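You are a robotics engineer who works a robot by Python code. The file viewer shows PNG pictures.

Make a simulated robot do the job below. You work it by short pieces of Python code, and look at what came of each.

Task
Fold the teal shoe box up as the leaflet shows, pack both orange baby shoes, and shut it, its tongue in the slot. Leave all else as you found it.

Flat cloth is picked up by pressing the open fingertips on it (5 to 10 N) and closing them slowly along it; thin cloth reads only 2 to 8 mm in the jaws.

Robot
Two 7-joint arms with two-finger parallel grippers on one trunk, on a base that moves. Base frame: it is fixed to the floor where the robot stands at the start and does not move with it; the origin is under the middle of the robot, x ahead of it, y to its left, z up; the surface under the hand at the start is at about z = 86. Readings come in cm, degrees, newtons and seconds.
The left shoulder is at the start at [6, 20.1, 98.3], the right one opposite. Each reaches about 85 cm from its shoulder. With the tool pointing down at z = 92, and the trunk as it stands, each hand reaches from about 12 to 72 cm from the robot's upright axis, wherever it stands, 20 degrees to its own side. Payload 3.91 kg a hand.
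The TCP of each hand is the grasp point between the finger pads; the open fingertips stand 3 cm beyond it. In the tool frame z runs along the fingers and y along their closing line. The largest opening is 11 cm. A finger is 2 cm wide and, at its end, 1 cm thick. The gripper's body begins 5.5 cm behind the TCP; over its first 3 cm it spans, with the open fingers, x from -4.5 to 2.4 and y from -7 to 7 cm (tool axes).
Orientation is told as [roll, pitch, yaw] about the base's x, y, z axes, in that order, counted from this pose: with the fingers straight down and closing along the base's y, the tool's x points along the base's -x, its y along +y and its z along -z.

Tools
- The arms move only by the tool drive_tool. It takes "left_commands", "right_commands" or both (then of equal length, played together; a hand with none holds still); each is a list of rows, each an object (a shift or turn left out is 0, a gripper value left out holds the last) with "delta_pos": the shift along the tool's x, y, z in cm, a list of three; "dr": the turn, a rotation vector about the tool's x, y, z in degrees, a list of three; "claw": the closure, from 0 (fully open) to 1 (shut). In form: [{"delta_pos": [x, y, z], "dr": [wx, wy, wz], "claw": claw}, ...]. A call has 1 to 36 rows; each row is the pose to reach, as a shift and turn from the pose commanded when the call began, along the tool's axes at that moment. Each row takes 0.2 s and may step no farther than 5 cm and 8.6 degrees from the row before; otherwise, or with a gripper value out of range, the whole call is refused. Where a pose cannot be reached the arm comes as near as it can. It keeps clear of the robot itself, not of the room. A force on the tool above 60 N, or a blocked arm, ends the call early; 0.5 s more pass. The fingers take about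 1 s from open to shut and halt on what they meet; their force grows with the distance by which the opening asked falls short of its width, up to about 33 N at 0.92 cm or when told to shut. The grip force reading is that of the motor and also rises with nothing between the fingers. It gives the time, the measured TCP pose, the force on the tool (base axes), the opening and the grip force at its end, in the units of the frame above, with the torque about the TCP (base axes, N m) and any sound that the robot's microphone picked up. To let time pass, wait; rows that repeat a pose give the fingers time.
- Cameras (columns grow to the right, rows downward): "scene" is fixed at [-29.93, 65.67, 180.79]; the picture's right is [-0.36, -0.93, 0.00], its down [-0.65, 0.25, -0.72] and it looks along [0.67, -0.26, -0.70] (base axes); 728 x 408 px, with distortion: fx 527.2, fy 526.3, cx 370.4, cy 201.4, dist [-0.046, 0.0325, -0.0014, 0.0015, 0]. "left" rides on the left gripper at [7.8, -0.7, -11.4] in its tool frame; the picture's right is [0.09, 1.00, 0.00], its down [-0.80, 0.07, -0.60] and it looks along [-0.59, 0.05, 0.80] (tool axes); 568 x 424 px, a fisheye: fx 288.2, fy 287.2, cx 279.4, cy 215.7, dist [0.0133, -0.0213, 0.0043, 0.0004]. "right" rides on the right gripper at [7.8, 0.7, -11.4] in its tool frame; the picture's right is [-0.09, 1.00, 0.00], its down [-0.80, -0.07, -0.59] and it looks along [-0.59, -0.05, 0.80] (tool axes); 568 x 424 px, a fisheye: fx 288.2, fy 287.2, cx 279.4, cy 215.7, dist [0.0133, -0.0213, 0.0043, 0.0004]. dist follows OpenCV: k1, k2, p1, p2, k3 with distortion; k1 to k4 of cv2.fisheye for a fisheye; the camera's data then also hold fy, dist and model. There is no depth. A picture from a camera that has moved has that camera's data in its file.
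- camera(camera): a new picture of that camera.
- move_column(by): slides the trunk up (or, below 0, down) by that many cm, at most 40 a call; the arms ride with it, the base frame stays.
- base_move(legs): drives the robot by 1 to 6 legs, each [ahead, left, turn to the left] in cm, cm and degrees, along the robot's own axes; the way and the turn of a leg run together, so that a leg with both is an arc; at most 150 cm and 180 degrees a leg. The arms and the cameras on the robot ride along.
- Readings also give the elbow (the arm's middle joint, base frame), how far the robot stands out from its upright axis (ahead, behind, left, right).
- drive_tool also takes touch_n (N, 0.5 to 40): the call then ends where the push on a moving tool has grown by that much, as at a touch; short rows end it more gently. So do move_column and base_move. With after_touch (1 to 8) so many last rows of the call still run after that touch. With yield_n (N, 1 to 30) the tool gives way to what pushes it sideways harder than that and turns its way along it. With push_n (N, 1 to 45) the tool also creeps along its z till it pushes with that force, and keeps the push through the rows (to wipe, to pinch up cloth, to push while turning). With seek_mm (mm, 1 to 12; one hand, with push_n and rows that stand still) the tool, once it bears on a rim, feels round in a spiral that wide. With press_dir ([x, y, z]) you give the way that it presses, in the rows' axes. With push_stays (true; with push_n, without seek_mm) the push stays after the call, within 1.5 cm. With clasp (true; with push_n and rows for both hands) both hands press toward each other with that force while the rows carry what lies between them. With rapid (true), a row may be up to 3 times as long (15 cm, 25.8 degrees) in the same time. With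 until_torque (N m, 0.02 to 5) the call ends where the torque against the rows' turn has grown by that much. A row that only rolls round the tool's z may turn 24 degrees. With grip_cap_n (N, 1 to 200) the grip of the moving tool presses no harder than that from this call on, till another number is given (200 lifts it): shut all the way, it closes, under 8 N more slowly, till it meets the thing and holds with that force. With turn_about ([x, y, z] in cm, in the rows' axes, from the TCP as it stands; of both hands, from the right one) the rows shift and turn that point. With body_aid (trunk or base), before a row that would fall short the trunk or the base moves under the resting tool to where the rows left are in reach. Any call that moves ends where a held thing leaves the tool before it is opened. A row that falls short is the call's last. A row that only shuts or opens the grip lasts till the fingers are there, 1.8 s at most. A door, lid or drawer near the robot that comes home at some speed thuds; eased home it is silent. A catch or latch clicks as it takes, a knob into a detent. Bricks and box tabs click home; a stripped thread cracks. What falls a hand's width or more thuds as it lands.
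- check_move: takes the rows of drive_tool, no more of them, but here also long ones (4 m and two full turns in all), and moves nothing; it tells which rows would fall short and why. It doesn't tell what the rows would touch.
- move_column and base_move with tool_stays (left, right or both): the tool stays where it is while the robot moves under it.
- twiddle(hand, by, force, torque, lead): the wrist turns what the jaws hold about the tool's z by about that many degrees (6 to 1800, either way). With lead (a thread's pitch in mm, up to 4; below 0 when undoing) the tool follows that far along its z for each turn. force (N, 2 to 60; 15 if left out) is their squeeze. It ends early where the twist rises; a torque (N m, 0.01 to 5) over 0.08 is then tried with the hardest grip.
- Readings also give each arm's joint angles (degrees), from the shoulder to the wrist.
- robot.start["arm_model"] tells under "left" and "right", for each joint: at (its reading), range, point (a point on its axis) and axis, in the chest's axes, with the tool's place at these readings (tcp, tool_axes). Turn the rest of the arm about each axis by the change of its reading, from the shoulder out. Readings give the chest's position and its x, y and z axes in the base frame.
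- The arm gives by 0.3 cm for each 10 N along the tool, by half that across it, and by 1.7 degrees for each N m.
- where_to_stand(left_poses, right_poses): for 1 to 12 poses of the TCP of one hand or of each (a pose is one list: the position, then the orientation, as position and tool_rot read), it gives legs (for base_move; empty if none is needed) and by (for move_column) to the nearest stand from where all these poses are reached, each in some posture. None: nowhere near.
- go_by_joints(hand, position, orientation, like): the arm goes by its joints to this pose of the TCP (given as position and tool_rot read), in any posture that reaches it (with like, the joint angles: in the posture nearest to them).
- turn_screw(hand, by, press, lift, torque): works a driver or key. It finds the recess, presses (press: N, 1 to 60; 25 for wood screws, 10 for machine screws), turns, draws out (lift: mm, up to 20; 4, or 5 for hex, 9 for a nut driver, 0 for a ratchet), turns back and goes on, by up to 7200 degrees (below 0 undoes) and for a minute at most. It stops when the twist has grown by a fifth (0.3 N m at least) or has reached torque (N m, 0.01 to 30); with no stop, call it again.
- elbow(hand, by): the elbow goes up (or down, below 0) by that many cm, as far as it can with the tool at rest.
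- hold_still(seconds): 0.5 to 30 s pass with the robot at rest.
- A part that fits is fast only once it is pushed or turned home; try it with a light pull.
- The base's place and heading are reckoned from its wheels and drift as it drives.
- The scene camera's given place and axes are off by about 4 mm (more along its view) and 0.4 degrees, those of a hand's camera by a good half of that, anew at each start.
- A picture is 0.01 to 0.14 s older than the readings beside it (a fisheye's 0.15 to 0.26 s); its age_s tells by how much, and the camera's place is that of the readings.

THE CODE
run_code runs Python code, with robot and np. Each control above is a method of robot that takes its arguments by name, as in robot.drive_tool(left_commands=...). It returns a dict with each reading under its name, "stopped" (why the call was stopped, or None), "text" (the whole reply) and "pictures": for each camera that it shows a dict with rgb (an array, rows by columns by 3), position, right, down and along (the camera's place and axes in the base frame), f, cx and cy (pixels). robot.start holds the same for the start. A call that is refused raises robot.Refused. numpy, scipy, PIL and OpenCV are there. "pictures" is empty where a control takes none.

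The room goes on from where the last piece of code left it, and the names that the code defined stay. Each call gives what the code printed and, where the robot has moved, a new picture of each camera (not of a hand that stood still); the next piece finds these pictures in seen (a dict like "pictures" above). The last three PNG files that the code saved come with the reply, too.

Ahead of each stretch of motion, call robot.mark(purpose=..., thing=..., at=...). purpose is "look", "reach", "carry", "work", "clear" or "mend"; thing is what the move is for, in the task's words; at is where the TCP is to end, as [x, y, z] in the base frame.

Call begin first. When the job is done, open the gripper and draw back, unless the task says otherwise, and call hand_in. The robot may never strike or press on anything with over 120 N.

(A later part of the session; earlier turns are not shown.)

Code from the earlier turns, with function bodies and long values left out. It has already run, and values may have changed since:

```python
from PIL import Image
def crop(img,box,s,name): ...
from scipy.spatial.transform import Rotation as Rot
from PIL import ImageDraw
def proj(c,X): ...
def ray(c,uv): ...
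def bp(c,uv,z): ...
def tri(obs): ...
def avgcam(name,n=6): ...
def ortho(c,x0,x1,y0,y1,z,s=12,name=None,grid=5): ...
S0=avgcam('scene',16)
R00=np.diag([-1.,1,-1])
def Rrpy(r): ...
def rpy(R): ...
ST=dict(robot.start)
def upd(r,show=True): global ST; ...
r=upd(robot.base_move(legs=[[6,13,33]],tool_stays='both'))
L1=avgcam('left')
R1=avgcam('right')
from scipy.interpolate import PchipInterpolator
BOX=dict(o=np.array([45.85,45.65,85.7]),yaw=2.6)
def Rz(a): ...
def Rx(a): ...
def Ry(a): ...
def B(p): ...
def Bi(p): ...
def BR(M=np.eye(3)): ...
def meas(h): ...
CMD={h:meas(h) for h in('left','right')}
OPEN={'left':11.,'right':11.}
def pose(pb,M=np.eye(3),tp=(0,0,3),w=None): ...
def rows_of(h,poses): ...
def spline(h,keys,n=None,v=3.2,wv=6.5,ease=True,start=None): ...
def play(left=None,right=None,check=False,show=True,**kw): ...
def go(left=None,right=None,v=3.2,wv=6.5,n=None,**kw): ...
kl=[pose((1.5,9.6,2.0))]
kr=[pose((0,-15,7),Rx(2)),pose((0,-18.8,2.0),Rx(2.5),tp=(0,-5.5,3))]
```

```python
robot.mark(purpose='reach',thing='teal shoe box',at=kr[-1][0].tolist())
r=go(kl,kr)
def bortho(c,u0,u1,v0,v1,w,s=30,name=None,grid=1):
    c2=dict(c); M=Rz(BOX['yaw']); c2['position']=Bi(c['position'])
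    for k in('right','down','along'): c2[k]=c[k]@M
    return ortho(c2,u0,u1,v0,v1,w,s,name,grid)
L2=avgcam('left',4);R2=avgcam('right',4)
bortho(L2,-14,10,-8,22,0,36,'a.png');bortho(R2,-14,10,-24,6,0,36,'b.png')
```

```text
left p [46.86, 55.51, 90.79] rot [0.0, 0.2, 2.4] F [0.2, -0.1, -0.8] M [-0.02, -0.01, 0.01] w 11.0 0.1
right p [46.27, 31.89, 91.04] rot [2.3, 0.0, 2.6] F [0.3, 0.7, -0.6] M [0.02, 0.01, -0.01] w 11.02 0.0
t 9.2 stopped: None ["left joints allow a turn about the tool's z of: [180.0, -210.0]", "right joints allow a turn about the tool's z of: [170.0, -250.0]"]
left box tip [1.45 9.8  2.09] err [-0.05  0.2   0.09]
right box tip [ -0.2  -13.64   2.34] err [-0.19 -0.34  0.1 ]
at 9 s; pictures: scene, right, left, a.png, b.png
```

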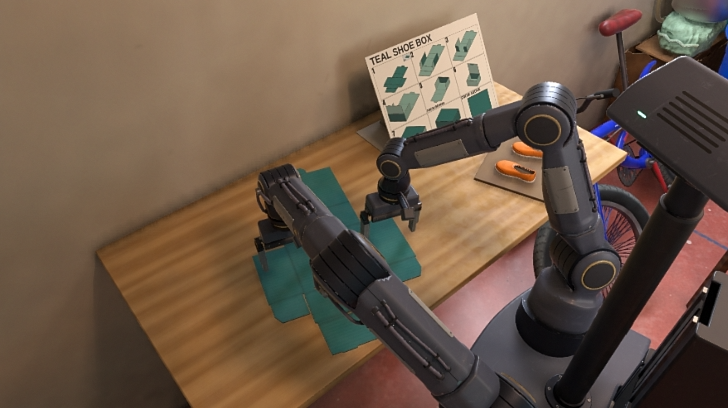

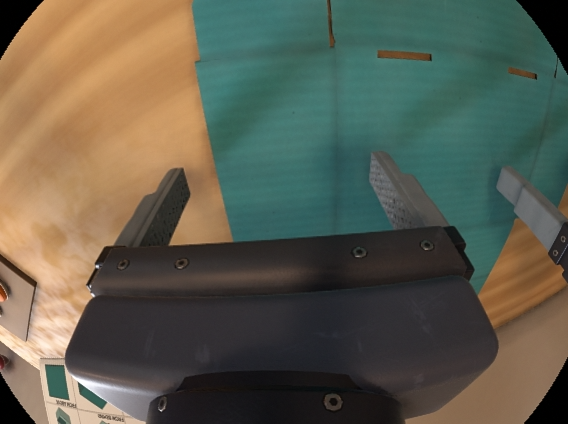

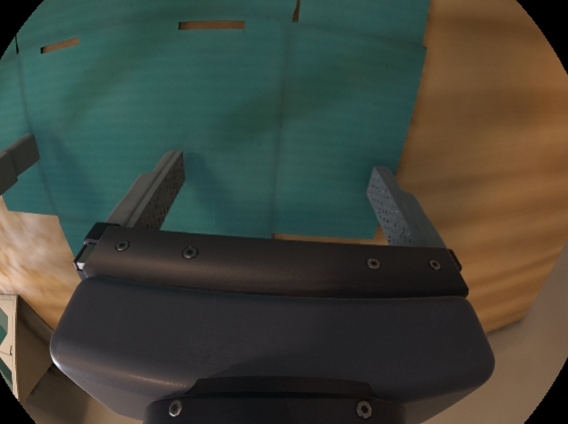

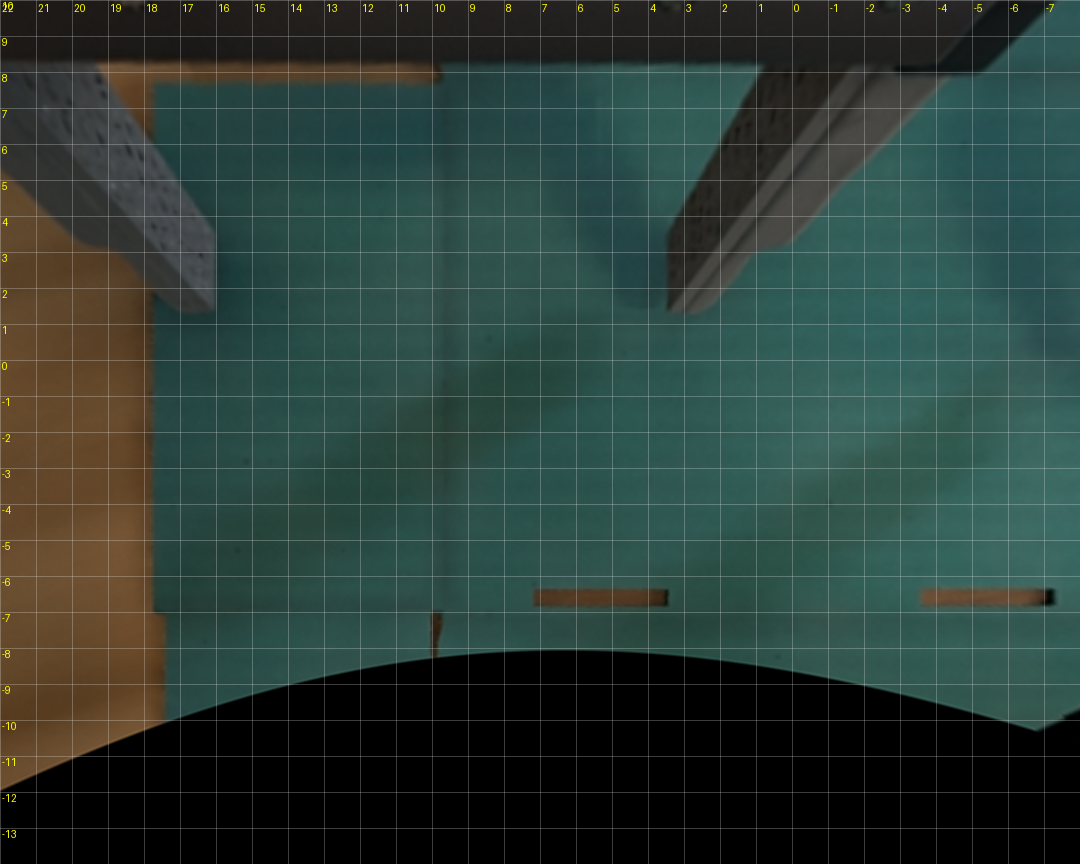

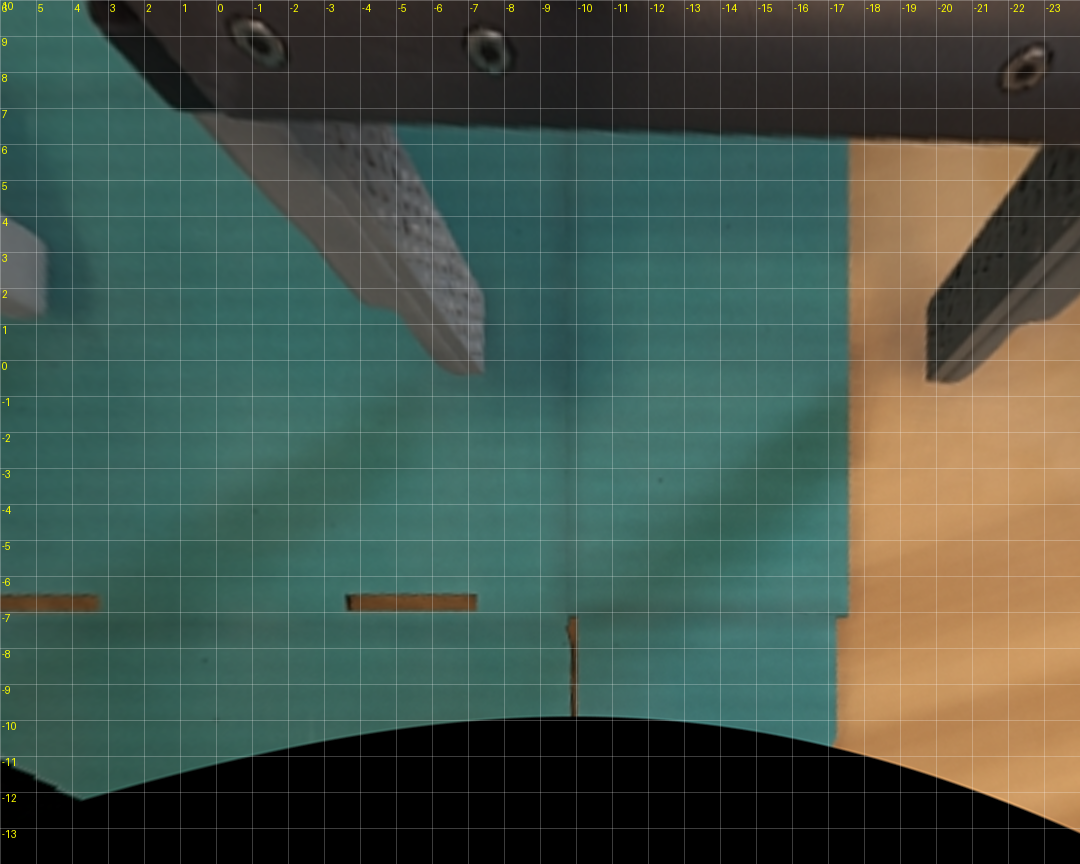

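```python
CMD={h:meas(h) for h in('left','right')}
def still(h,n,w=None): return [(CMD[h][0],CMD[h][1],w)]*n
def lin(h,d,n,w=None): return [(CMD[h][0]+np.array(d,float)*(i+1)/n,CMD[h][1],w) for i in range(n)]
robot.mark(purpose='work',thing='teal shoe box: hold its floor down',at=(CMD['left'][0]-[0,0,2]).tolist())
r=play(left=still('left',12),push_n=16,push_stays=True)
k=pose((0,-18.1,-0.6),Rx(2.3),tp=(0,-5.5,3))
robot.mark(purpose='reach',thing='teal shoe box: right side wall',at=k[0].tolist())
r=play(right=spline('right',[k],12,ease=False),touch_n=2)
def tipb(h,tp): p,R=meas(h); return Bi(p+R@np.array(tp,float))
print(tipb('right',(0,-5.5,3)),tipb('right',(0,5.5,3)))
```

```text
left p [46.88, 55.34, 89.27] rot [0.0, -0.1, 2.4] F [-2.0, -0.2, 15.2] M [-0.05, 0.1, -0.03] w 10.99 0.2
right p [46.23, 31.97, 90.97] rot [2.3, 0.0, 2.6] F [0.1, -0.4, -0.2] M [0.01, -0.04, -0.01] w 11.02 0.0
t 11.8 stopped: None ["left joints allow a turn about the tool's z of: [180.0, -210.0]"]
left box tip [1.47 9.63 0.57] err [ 0.02 -0.17 -1.52]
left p [46.88, 55.34, 89.27] rot [0.0, -0.1, 2.4] F [-1.6, 0.2, 15.7] M [-0.01, 0.1, -0.03] w 10.99 0.1
right p [46.6, 32.81, 89.22] rot [2.3, 0.0, 2.6] F [1.4, -0.2, 0.7] M [-0.05, -0.03, 0.04] w 11.02 0.0
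t 14.3 stopped: stopped in row 10 (right hand): the force on the tool changed by as much as was asked; the commanded pose now lies on the row's line, as far along as the tool got ["right joints allow a turn about the tool's z of: [170.0, -250.0]", "stopped in row 10 (right hand): the force on the tool changed by as much as was asked; the commanded pose now lies on the row's line, as far along as the tool got"]
right box tip [  0.17 -12.74   0.52] err [ 0.17 -0.13  0.9 ]
[  0.17 -18.24   0.3 ] [ 0.17 -7.24  0.74]
at 14 s; pictures: scene, right, left
```

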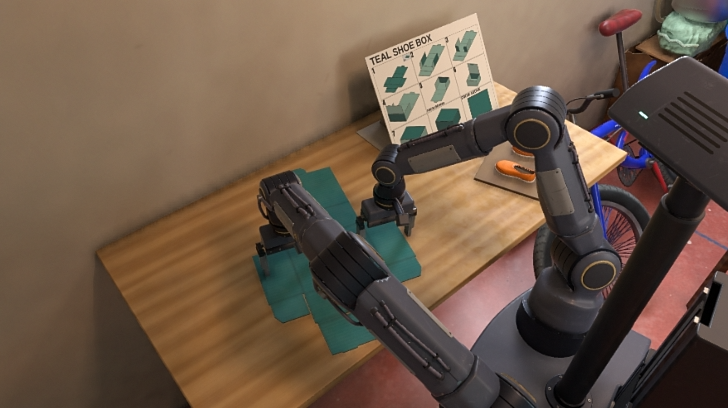

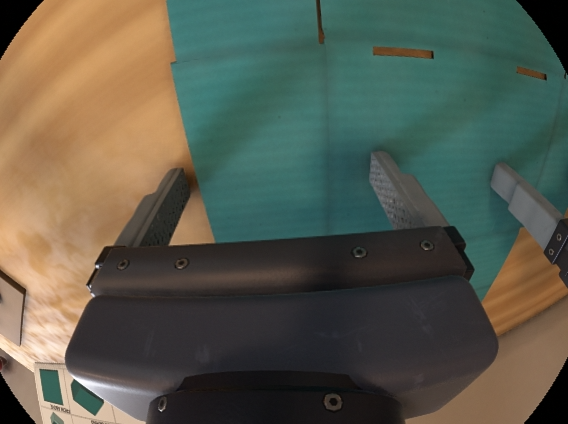

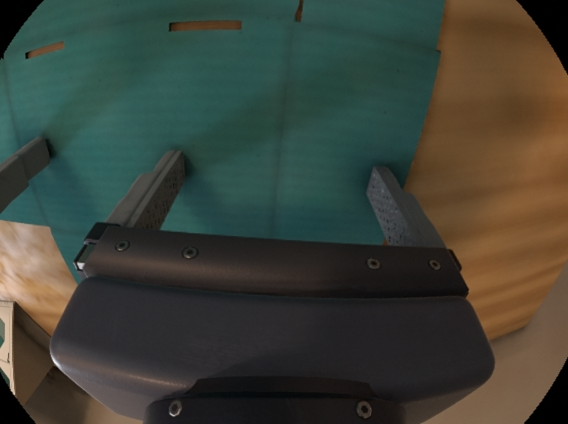

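```python
BOX['o']=np.array([45.85,45.65,86.0])
def Bd(d): return Rz(BOX['yaw'])@np.array(d,float)
r=play(right=lin('right',Bd((0,1.3,0)),10),touch_n=4)
print(tipb('right',(0,-5.5,3)))
c=avgcam('right',3); crop(c['rgb'],(140,130,260,230),8,'a.png')
```

```text
left p [46.88, 55.34, 89.27] rot [0.0, -0.2, 2.4] F [-0.7, 0.1, 15.6] M [-0.01, 0.11, 0.0] w 10.99 0.1
right p [46.53, 33.24, 89.23] rot [2.0, 0.0, 2.5] F [-0.6, 0.1, 1.1] M [-0.06, 0.02, -0.02] w 11.01 0.1
t 15.7 stopped: stopped in row 4 (right hand): the force on the tool changed by as much as was asked; the commanded pose now lies on the row's line, as far along as the tool got ["right joints allow a turn about the tool's z of: [170.0, -250.0]", "stopped in row 4 (right hand): the force on the tool changed by as much as was asked; the commanded pose now lies on the row's line, as far along as the tool got"]
right box tip [  0.12 -12.32   0.23] err [-0.01 -0.87  0.01]
[  0.11 -17.82   0.04]
at 16 s; pictures: scene, right, a.png
```

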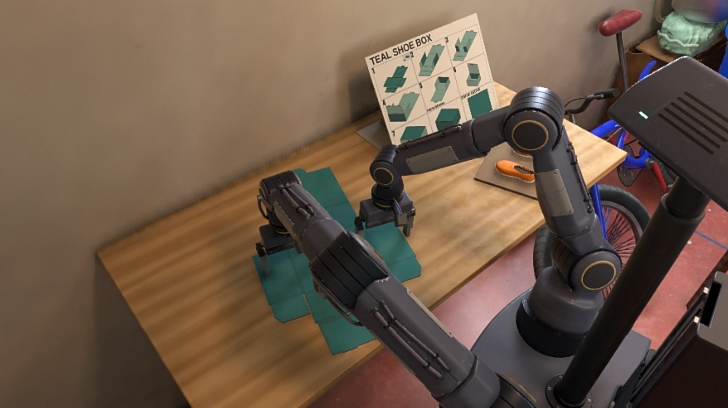

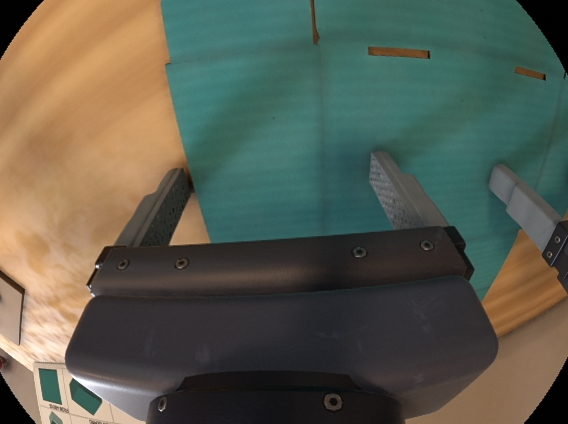

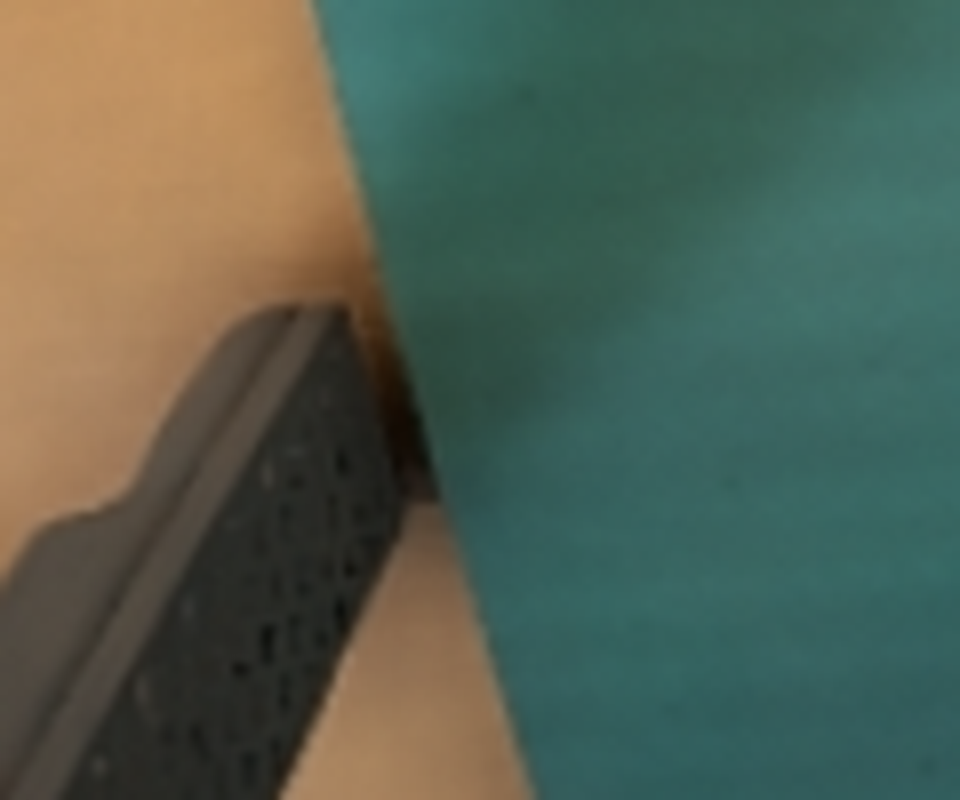

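```python
q=lin('right',Bd((0,0.5,0.02)),3); r=play(right=q+[q[-1]]*2)
print(tipb('right',(0,-5.5,3)))
c=avgcam('right',3); crop(c['rgb'],(140,130,260,230),8,'a.png')
```

```text
left p [46.88, 55.34, 89.27] rot [0.0, -0.2, 2.4] F [-1.0, -0.7, 17.1] M [-0.01, 0.07, -0.02] w 10.99 0.1
right p [46.39, 33.4, 89.22] rot [2.0, -0.1, 2.5] F [-0.8, -2.5, 3.1] M [-0.26, 0.05, -0.01] w 11.02 0.0
t 16.8 stopped: None ["right joints allow a turn about the tool's z of: [170.0, -250.0]"]
right box tip [ -0.01 -12.16   0.22] err [-0.12 -0.34 -0.03]
[ -0.02 -17.65   0.03]
at 17 s; pictures: scene, a.png
```

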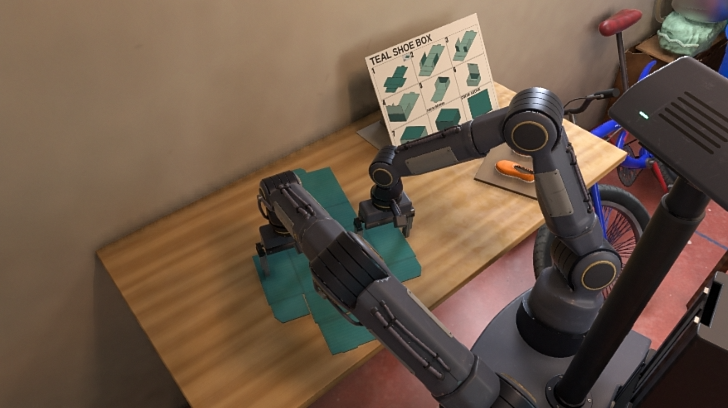

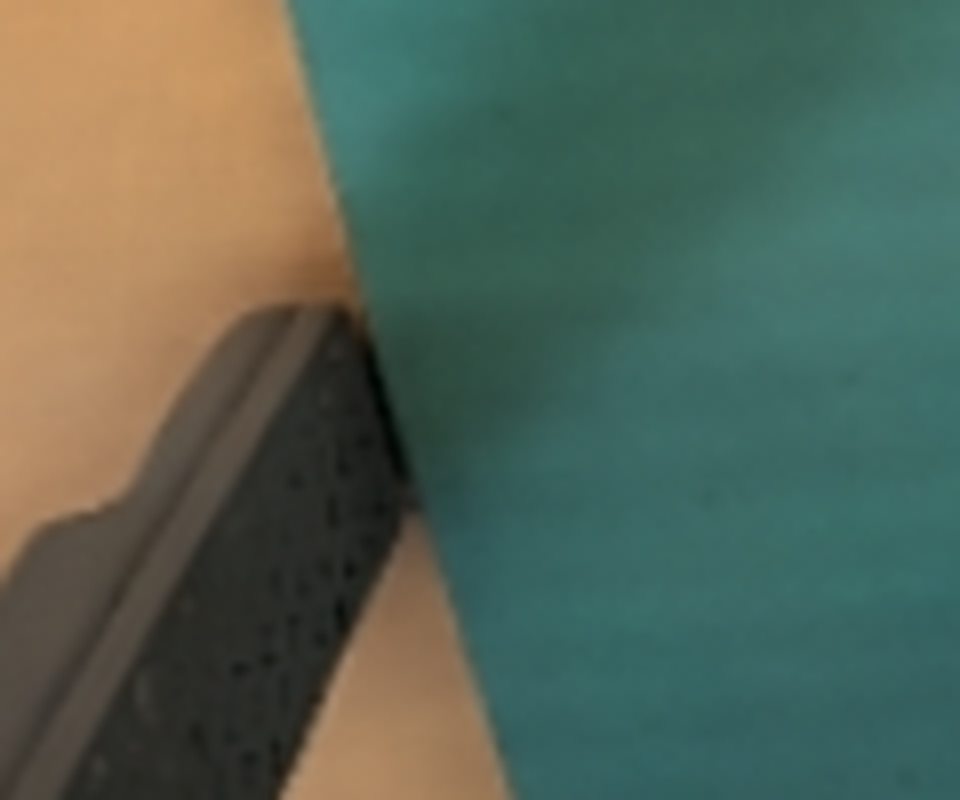

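```python
def cmdb(h,tp): p,R=CMD[h]; return Bi(p+R@np.array(tp,float))
t0=cmdb('right',(0,-5.5,3)); print(t0)
robot.mark(purpose='work',thing='teal shoe box: fold the right side wall up',at=B((0,-8,8)).tolist())
def arcR(a,rad,tilt=2.0,u=0.1): return pose((u,-9.6-rad*np.cos(np.radians(a)),t0[2]+rad*np.sin(np.radians(a))),Rx(tilt),tp=(0,-5.5,3))
q=[arcR(0.1,7.5),arcR(0.2,7.35),arcR(0.3,7.3)]+[arcR(a,7.3) for a in(1,2.5,5,8,12,16,20,24,28)]
r=play(right=q)
print(tipb('right',(0,-5.5,3)))
c=avgcam('right',3); crop(c['rgb'],(140,130,260,230),8,'a.png'); c=avgcam('left',3); crop(c['rgb'],(0,0,284,260),3,'b.png')
```

```text
[  0.11 -17.32   0.06]
left p [46.81, 55.46, 89.28] rot [0.0, -0.2, 2.4] F [-0.6, 2.8, 15.5] M [-0.1, 0.06, -0.08] w 10.99 0.1
right p [46.44, 34.35, 92.49] rot [1.4, -0.1, 2.3] F [0.5, -9.5, 1.9] M [-0.39, 0.01, -0.05] w 11.02 0.2
t 19.5 stopped: None ["right joints allow a turn about the tool's z of: [170.0, -250.0]"]
right box tip [  0.08 -11.24   3.49] err [ 0.01 -0.66 -0.19]
[  0.05 -16.74   3.36]
at 20 s; pictures: scene, right, a.png, b.png
```

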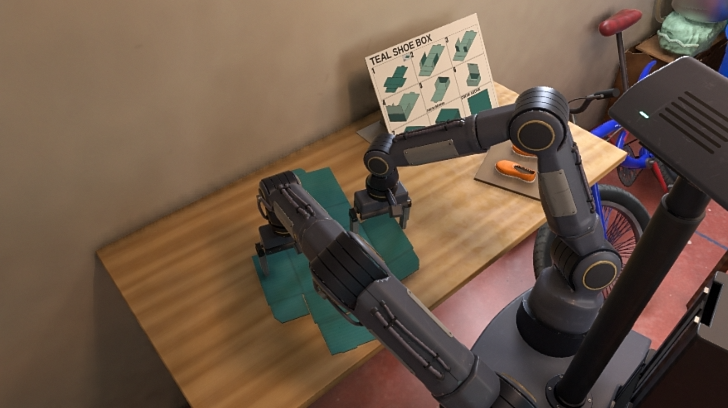

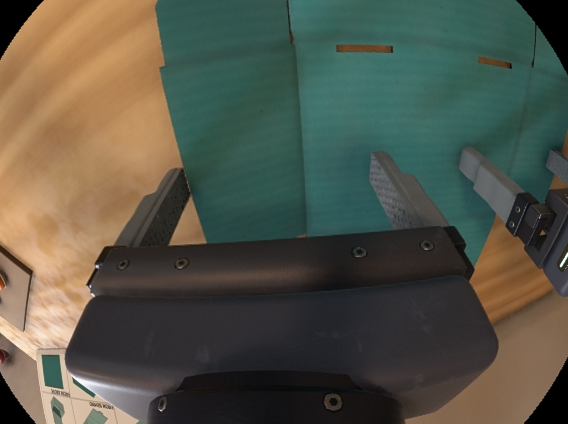

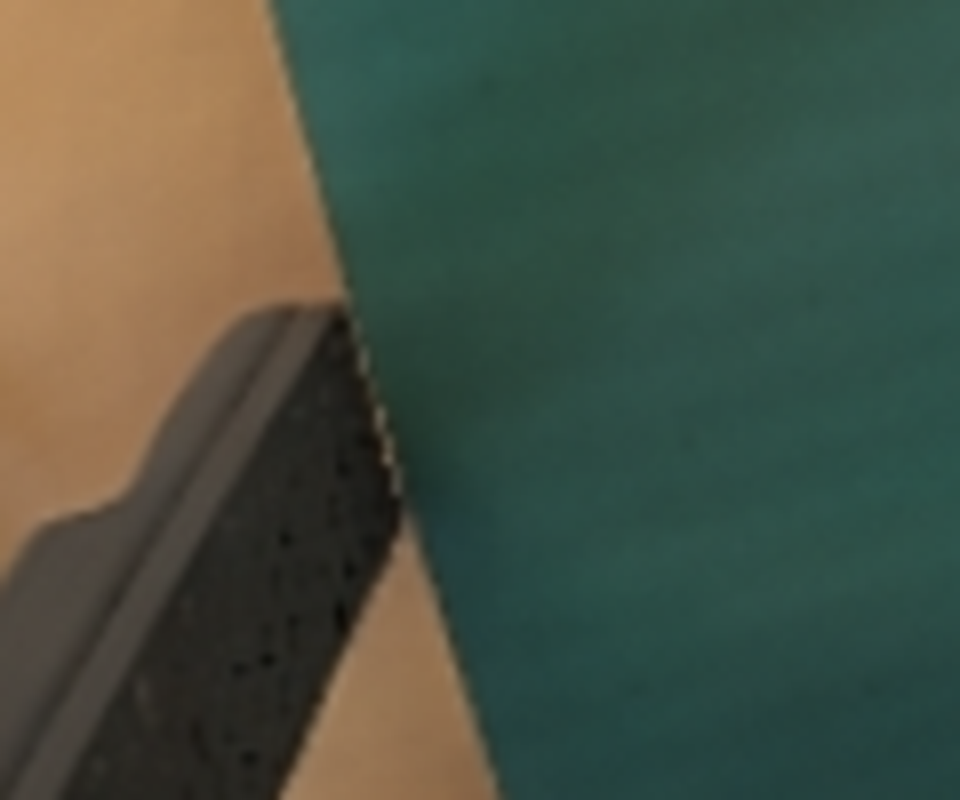

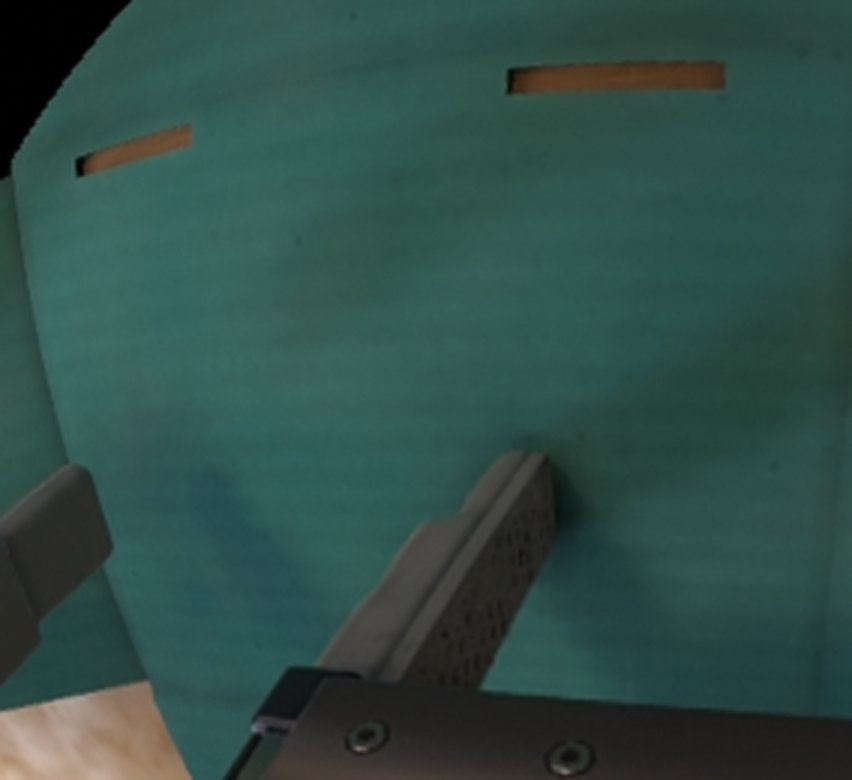

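```python
def fing(s,v,w,op,tilt,u=0.1):  # s=-1 right wall, +1 left; v = distance of the outer pad's tip from the middle line
    return pose((u,s*v,w),Rx(-s*tilt),tp=(0,s*op/2,3),w=op)
q=[fing(-1,9.6+7.35*np.cos(np.radians(a)),0.06+7.35*np.sin(np.radians(a)),11,t) for a,t in((33,2.5),(39,3),(45,4),(51,5),(57,6))]
q+=[fing(-1,v,w,op,7) for v,w,op in((12.8,6.2,11),(12.0,6.1,11),(11.4,6,10),(10.8,6,8.5),(10.3,6,7),(9.8,6,5.5),(9.3,6,4),(8.8,6,3.5),(8.2,6,3.5),(7.7,6,3.5),(7.3,6,3.5),(7.3,6,3.5))]
play(right=q,check=True)
r=play(right=q)
print(tipb('right',(0,-1.75,3)))
c=avgcam('left',3); crop(c['rgb'],(0,0,284,260),3,'b.png')
```

```text
every row is in reach
left p [46.81, 55.46, 89.28] rot [0.0, -0.2, 2.4] F [-1.0, 2.0, 15.8] M [-0.08, 0.08, -0.06] w 10.99 0.1
right p [46.09, 39.52, 95.31] rot [7.3, 0.2, 2.8] F [0.3, 0.4, 0.0] M [-0.02, 0.0, -0.04] w 3.52 0.1
t 23.1 stopped: None ["right joints allow a turn about the tool's z of: [160.0, -250.0]"]
right box tip [-0.05 -5.75  6.33] err [-0.13 -0.21  0.12]
[-0.04 -7.49  6.11]
at 23 s; pictures: scene, right, b.png
```

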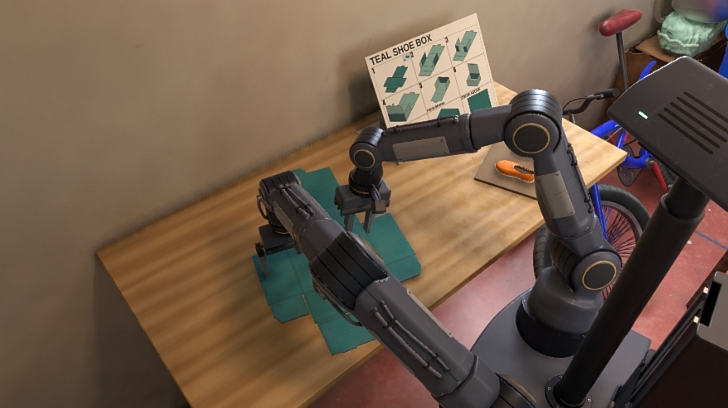

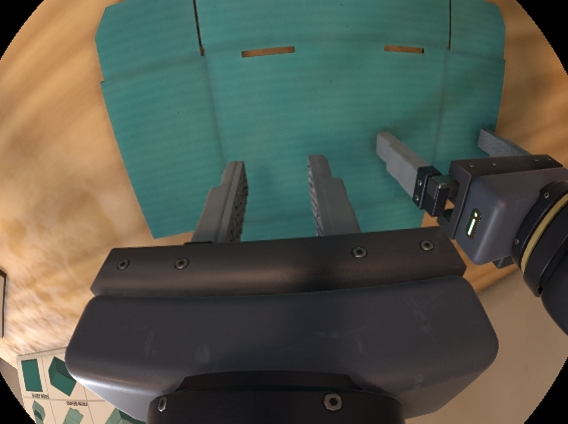

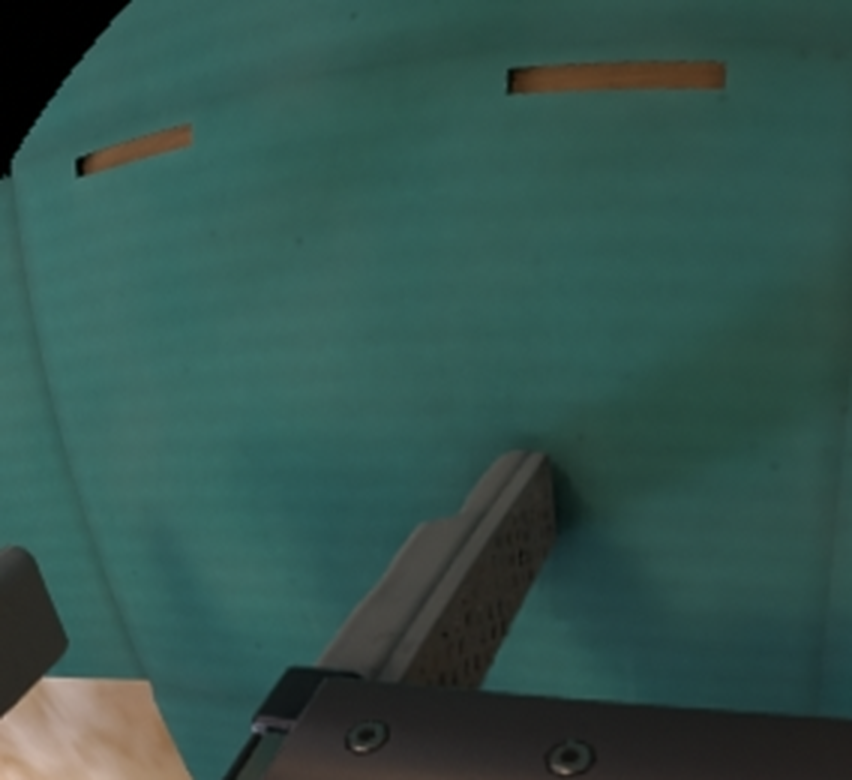

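```python
DIM=dict(uf=-7.35,ub=7.5,hv=9.6,hs=7.85,ue=-6.95,le=5.45,hf=7.9,st=0.7,hi=7.7,hb=7.9,ll=14.6,tg=2.5,w0=0.15)
ANG=dict(R=0,L=0,eR=0,eL=0,F=0,S=0,I=0,Bk=0,Lid=0,T=0)
def model(A=None):
    A={**ANG,**(A or {})}; D=DIM; out={}; w0=D['w0']; c=lambda a:np.cos(np.radians(a)); s=lambda a:np.sin(np.radians(a))
    out['floor']=np.array([(D['uf'],-D['hv'],w0),(D['uf'],D['hv'],w0),(D['ub'],D['hv'],w0),(D['ub'],-D['hv'],w0)])
    for nm,sg in(('R',-1),('L',1)):
        out['slot'+nm]=np.array([(-6.85,sg*3.6,w0),(-6.85,sg*7.2,w0),(-6.4,sg*7.2,w0),(-6.4,sg*3.6,w0)])
        d=np.array([0,sg*c(A[nm]),s(A[nm])]); nrm=np.array([0,-sg*s(A[nm]),c(A[nm])])
        a=np.array([D['ue'],sg*D['hv'],w0]); b=np.array([D['ub']-0.15,sg*D['hv'],w0])
        out[nm]=np.array([a,b,b+d*D['hs'],a+d*D['hs']])
        e=np.array([-1.,0,0])*c(A['e'+nm])+nrm*s(A['e'+nm])
        out['e'+nm]=np.array([a+d*0.35,a+d*7.55,a+d*7.55+e*3.4,a+d*6.35+e*D['le'],a+d*0.25+e*D['le']])
    V=np.array([0,1.,0])
    def chain(p,sg,items):
        t=0
        for nm,L,hw,hw2 in items:
            t+=A[nm]; q=p+L*np.array([sg*c(t),0,s(t)]); out[nm]=np.array([p-V*hw,p+V*hw,q+V*hw2,q-V*hw2]); p=q
    chain(np.array([D['uf'],0,w0]),-1,[('F',D['hf'],9.75,9.75),('S',D['st'],9.3,9.3),('I',D['hi'],9.3,9.3)])
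    chain(np.array([D['ub'],0,w0]),1,[('Bk',D['hb'],9.75,9.75),('Lid',D['ll'],9.75,9.75),('T',D['tg'],3.2,2.2)])
    return out
def overlay(c,A=None,name='a.png',s=2,box=None,only=None,gain=1.0):
    im=Image.fromarray(np.clip(c['rgb']*gain,0,255).astype(np.uint8)); box=box or (0,0,im.width,im.height)
    im=im.crop(box); im=im.resize((int(im.width*s),int(im.height*s)),Image.LANCZOS); d=ImageDraw.Draw(im,'RGBA')
    for k,P in model(A).items():
        if only and k not in only: continue
        for i in range(len(P)):
            uv=(proj(c,B(np.linspace(P[i],P[(i+1)%len(P)],14)))+0.5-box[:2])*s; d.line([tuple(x) for x in uv],fill=(255,255,0,150))
    im.save(name)
from scipy.optimize import least_squares
c=avgcam('right',3)
f=least_squares(lambda a:(proj(c,B(model({'R':a[0]})['R'][[2,3]]))-[(152,238),(100,82)]).ravel(),[10]);print(f.x,f.fun)
overlay(c,{'R':f.x[0]})
```

```text
[0.36] [ 0.56 -0.99 -0.51  2.05]
at 23 s; pictures: a.png
```

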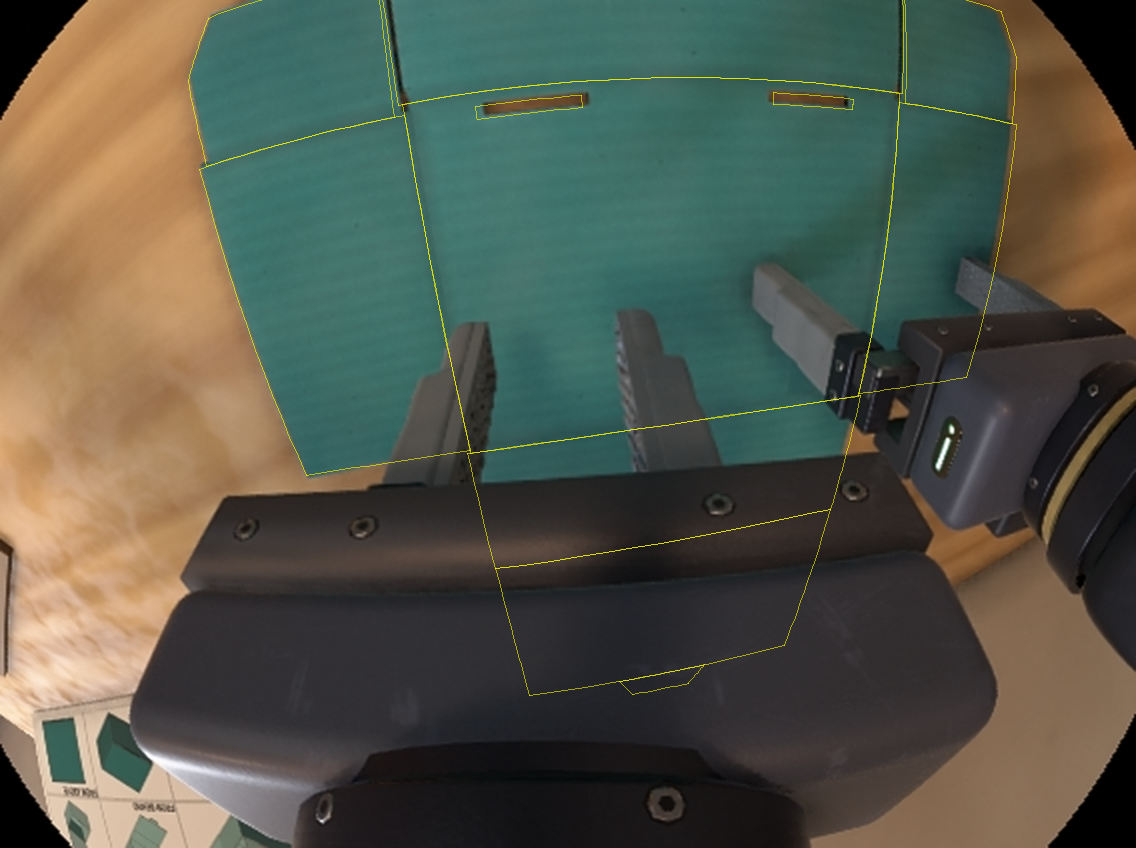

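```python
cl=avgcam('left',4); cs=avgcam('scene',6)
overlay(cl,{'R':0},'a.png',8,(0,170,110,270),gain=1.3)
im=np.hstack([S0['rgb'][200:300,350:440],cs['rgb'][200:300,350:440]]); crop(im,(0,0,180,100),8,'b.png')
for a in (0,3,6,9): print(a,proj(cs,B(model({'R':a})['R'][[2,3]])).ravel(), proj(cl,B(np.linspace(*model({'R':a})['R'][[1,2]],3))).ravel())
```

```text
0 [389.36 216.11 415.37 256.61] [ 46.98 228.98  20.05 225.08  -1.87 221.66]
3 [389.36 214.98 415.44 255.49] [ 46.98 228.98  18.89 226.48  -4.1  224.24]
6 [389.29 213.87 415.42 254.39] [ 46.98 228.98  17.8  227.9   -6.22 226.88]
9 [389.13 212.78 415.32 253.33] [ 46.98 228.98  16.77 229.34  -8.24 229.57]
at 23 s; pictures: a.png, b.png
```

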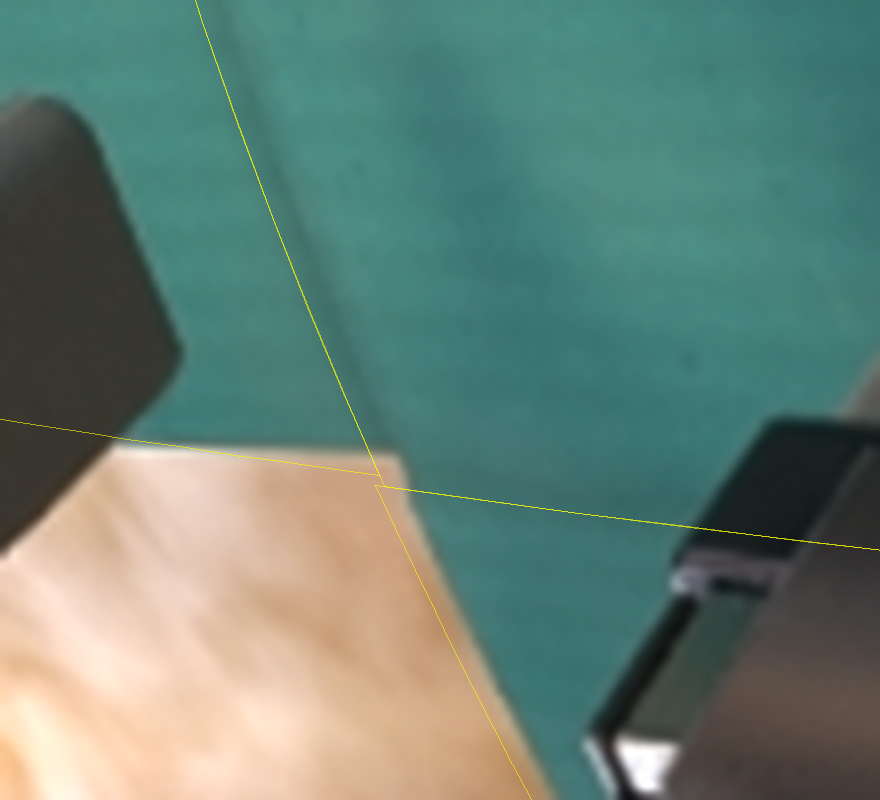

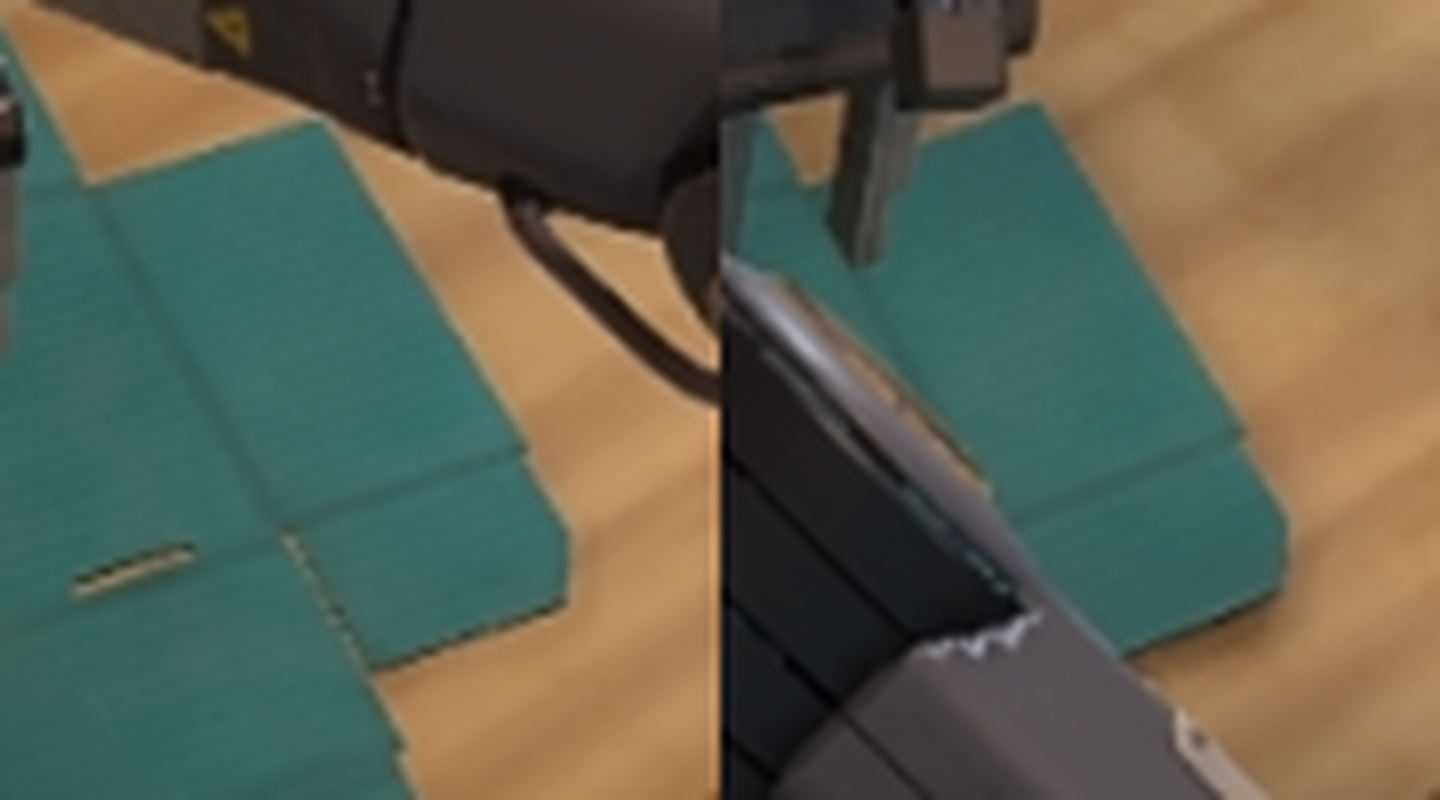

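```python
def wallpose(s,phi,sl,tilt,op=4,rad=7.55,u=0.1):
    p=np.radians(phi);t=np.radians(tilt)
    return fing(s,9.6+rad*np.cos(p)-sl*np.sin(t),0.0+rad*np.sin(p)-sl*np.cos(t),op,tilt,u)
k=[fing(-1,17.5,3.6,4,11),fing(-1,18.5,1.6,4,12),fing(-1,18.3,0.35,4,12)]
robot.mark(purpose='mend',thing='teal shoe box: right side wall slipped off the finger',at=k[-1][0].tolist())
r=go(right=k,v=2.2)
print(tipb('right',(0,-2,3)))
```

```text
left p [46.81, 55.46, 89.28] rot [0.0, -0.2, 2.4] F [0.0, 2.7, 14.8] M [-0.07, 0.11, 0.0] w 10.99 0.1
right p [46.57, 28.47, 89.55] rot [12.4, 0.1, 2.8] F [1.1, 0.2, 0.4] M [0.03, -0.03, 0.02] w 3.92 0.2
t 25.3 stopped: None ["right joints allow a turn about the tool's z of: [180.0, -260.0]"]
right box tip [ -0.07 -16.55   0.62] err [-0.15 -0.23 -0.15]
[ -0.06 -18.5    0.19]
at 25 s; pictures: scene, right
```

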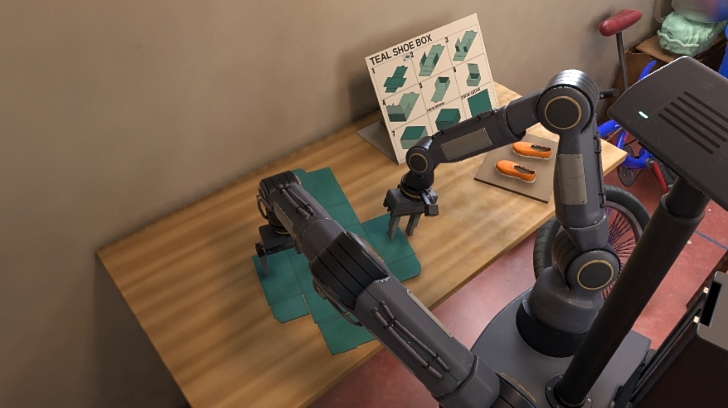

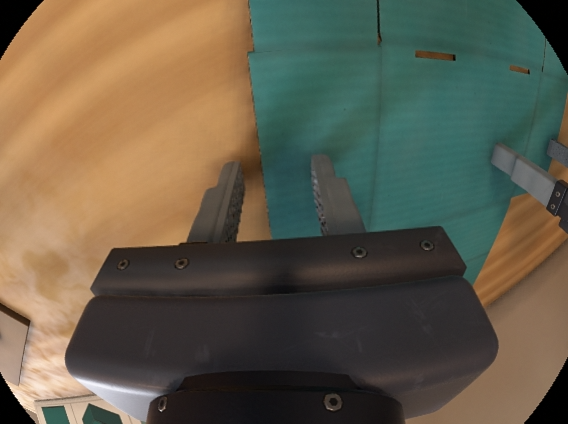

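```python
robot.mark(purpose='work',thing='teal shoe box: fold the right side wall up',at=fing(-1,7.1,5.4,4,10)[0].tolist())
q=[fing(-1,17.6,0.35,4,12),fing(-1,17.05,0.35,4,12)]
q+=[wallpose(-1,*a,rad=7.4) for a in((7,0.55,12),(9,0.55,13),(14,0.55,16),(21,0.55,20),(29,0.6,24),(37,0.7,28),(45,1.0,30),(53,1.4,30),(60,1.6,30))]
r=play(right=q)
```

```text
left p [46.81, 55.46, 89.28] rot [0.0, -0.2, 2.4] F [-1.1, 2.1, 15.6] M [-0.06, 0.06, -0.06] w 10.99 0.0
right p [46.26, 33.08, 94.51] rot [30.1, -0.1, 2.5] F [0.9, -1.3, -1.6] M [-0.03, -0.02, -0.02] w 3.97 0.6
t 27.9 stopped: None ["right joints allow a turn about the tool's z of: [180.0, -260.0]"]
right box tip [ -0.15 -11.07   5.91] err [-0.25 -0.32 -0.11]
at 28 s; pictures: scene, right
```

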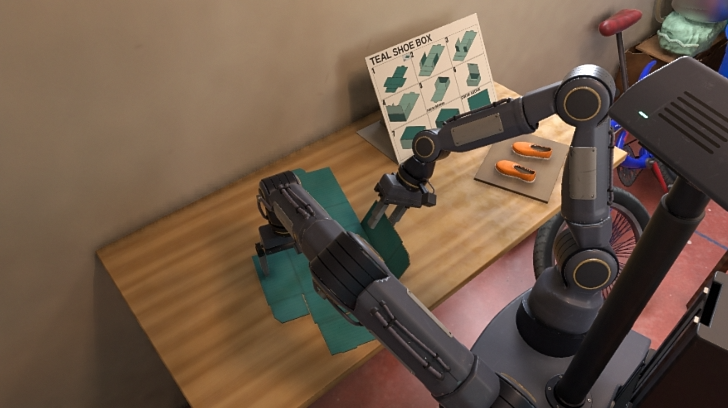

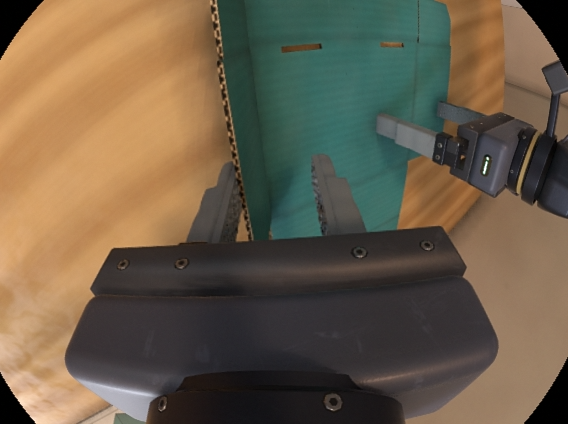

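```python
def pushpose(s,phi,tilt,op=4,rad=5.8,u=0.1,off=0.0):
    p=np.radians(phi); return fing(s,9.6+rad*np.cos(p)+off*np.sin(p),0.2+rad*np.sin(p)-0.25*np.cos(p),op,tilt,u)
q=[pushpose(-1,a,t) for a,t in((66,29),(75,26),(85,22),(95,18),(104,14),(111,11),(116,10),(117,10))]
r=play(right=q)
cA=r['pictures'].get('right') or avgcam('right',1)
overlay(cA,{'R':117},'b.png')
k=[pose((2,-9.8,4.5),w=11)]
robot.mark(purpose='reach',thing='teal shoe box: its floor, to hold it',at=k[0][0].tolist())
r=go(right=k)
c=avgcam('right',3); overlay(c,{'R':90},'a.png')
```

```text
left p [46.81, 55.46, 89.28] rot [0.0, -0.2, 2.4] F [-1.1, 2.1, 15.7] M [-0.09, 0.04, -0.07] w 10.99 0.0
right p [46.07, 39.79, 94.92] rot [10.5, 0.0, 2.7] F [0.1, -1.9, 0.5] M [-0.07, -0.02, 0.03] w 3.97 1.3
t 29.9 stopped: None ["right joints allow a turn about the tool's z of: [160.0, -250.0]"]
right box tip [-0.05 -5.32  5.97] err [-0.13 -0.35  0.14]
left p [46.81, 55.46, 89.28] rot [0.0, -0.2, 2.4] F [-0.7, 1.4, 15.9] M [-0.03, 0.05, -0.03] w 10.99 0.2
right p [48.01, 35.72, 93.59] rot [0.7, -0.1, 2.6] F [-0.4, 0.3, 0.0] M [0.01, -0.03, 0.02] w 10.98 0.0
t 31.2 stopped: None ["right joints allow a turn about the tool's z of: [160.0, -250.0]"]
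right box tip [ 1.71 -9.98  4.59] err [-0.28 -0.23  0.09]
at 31 s; pictures: scene, right, b.png, a.png
```

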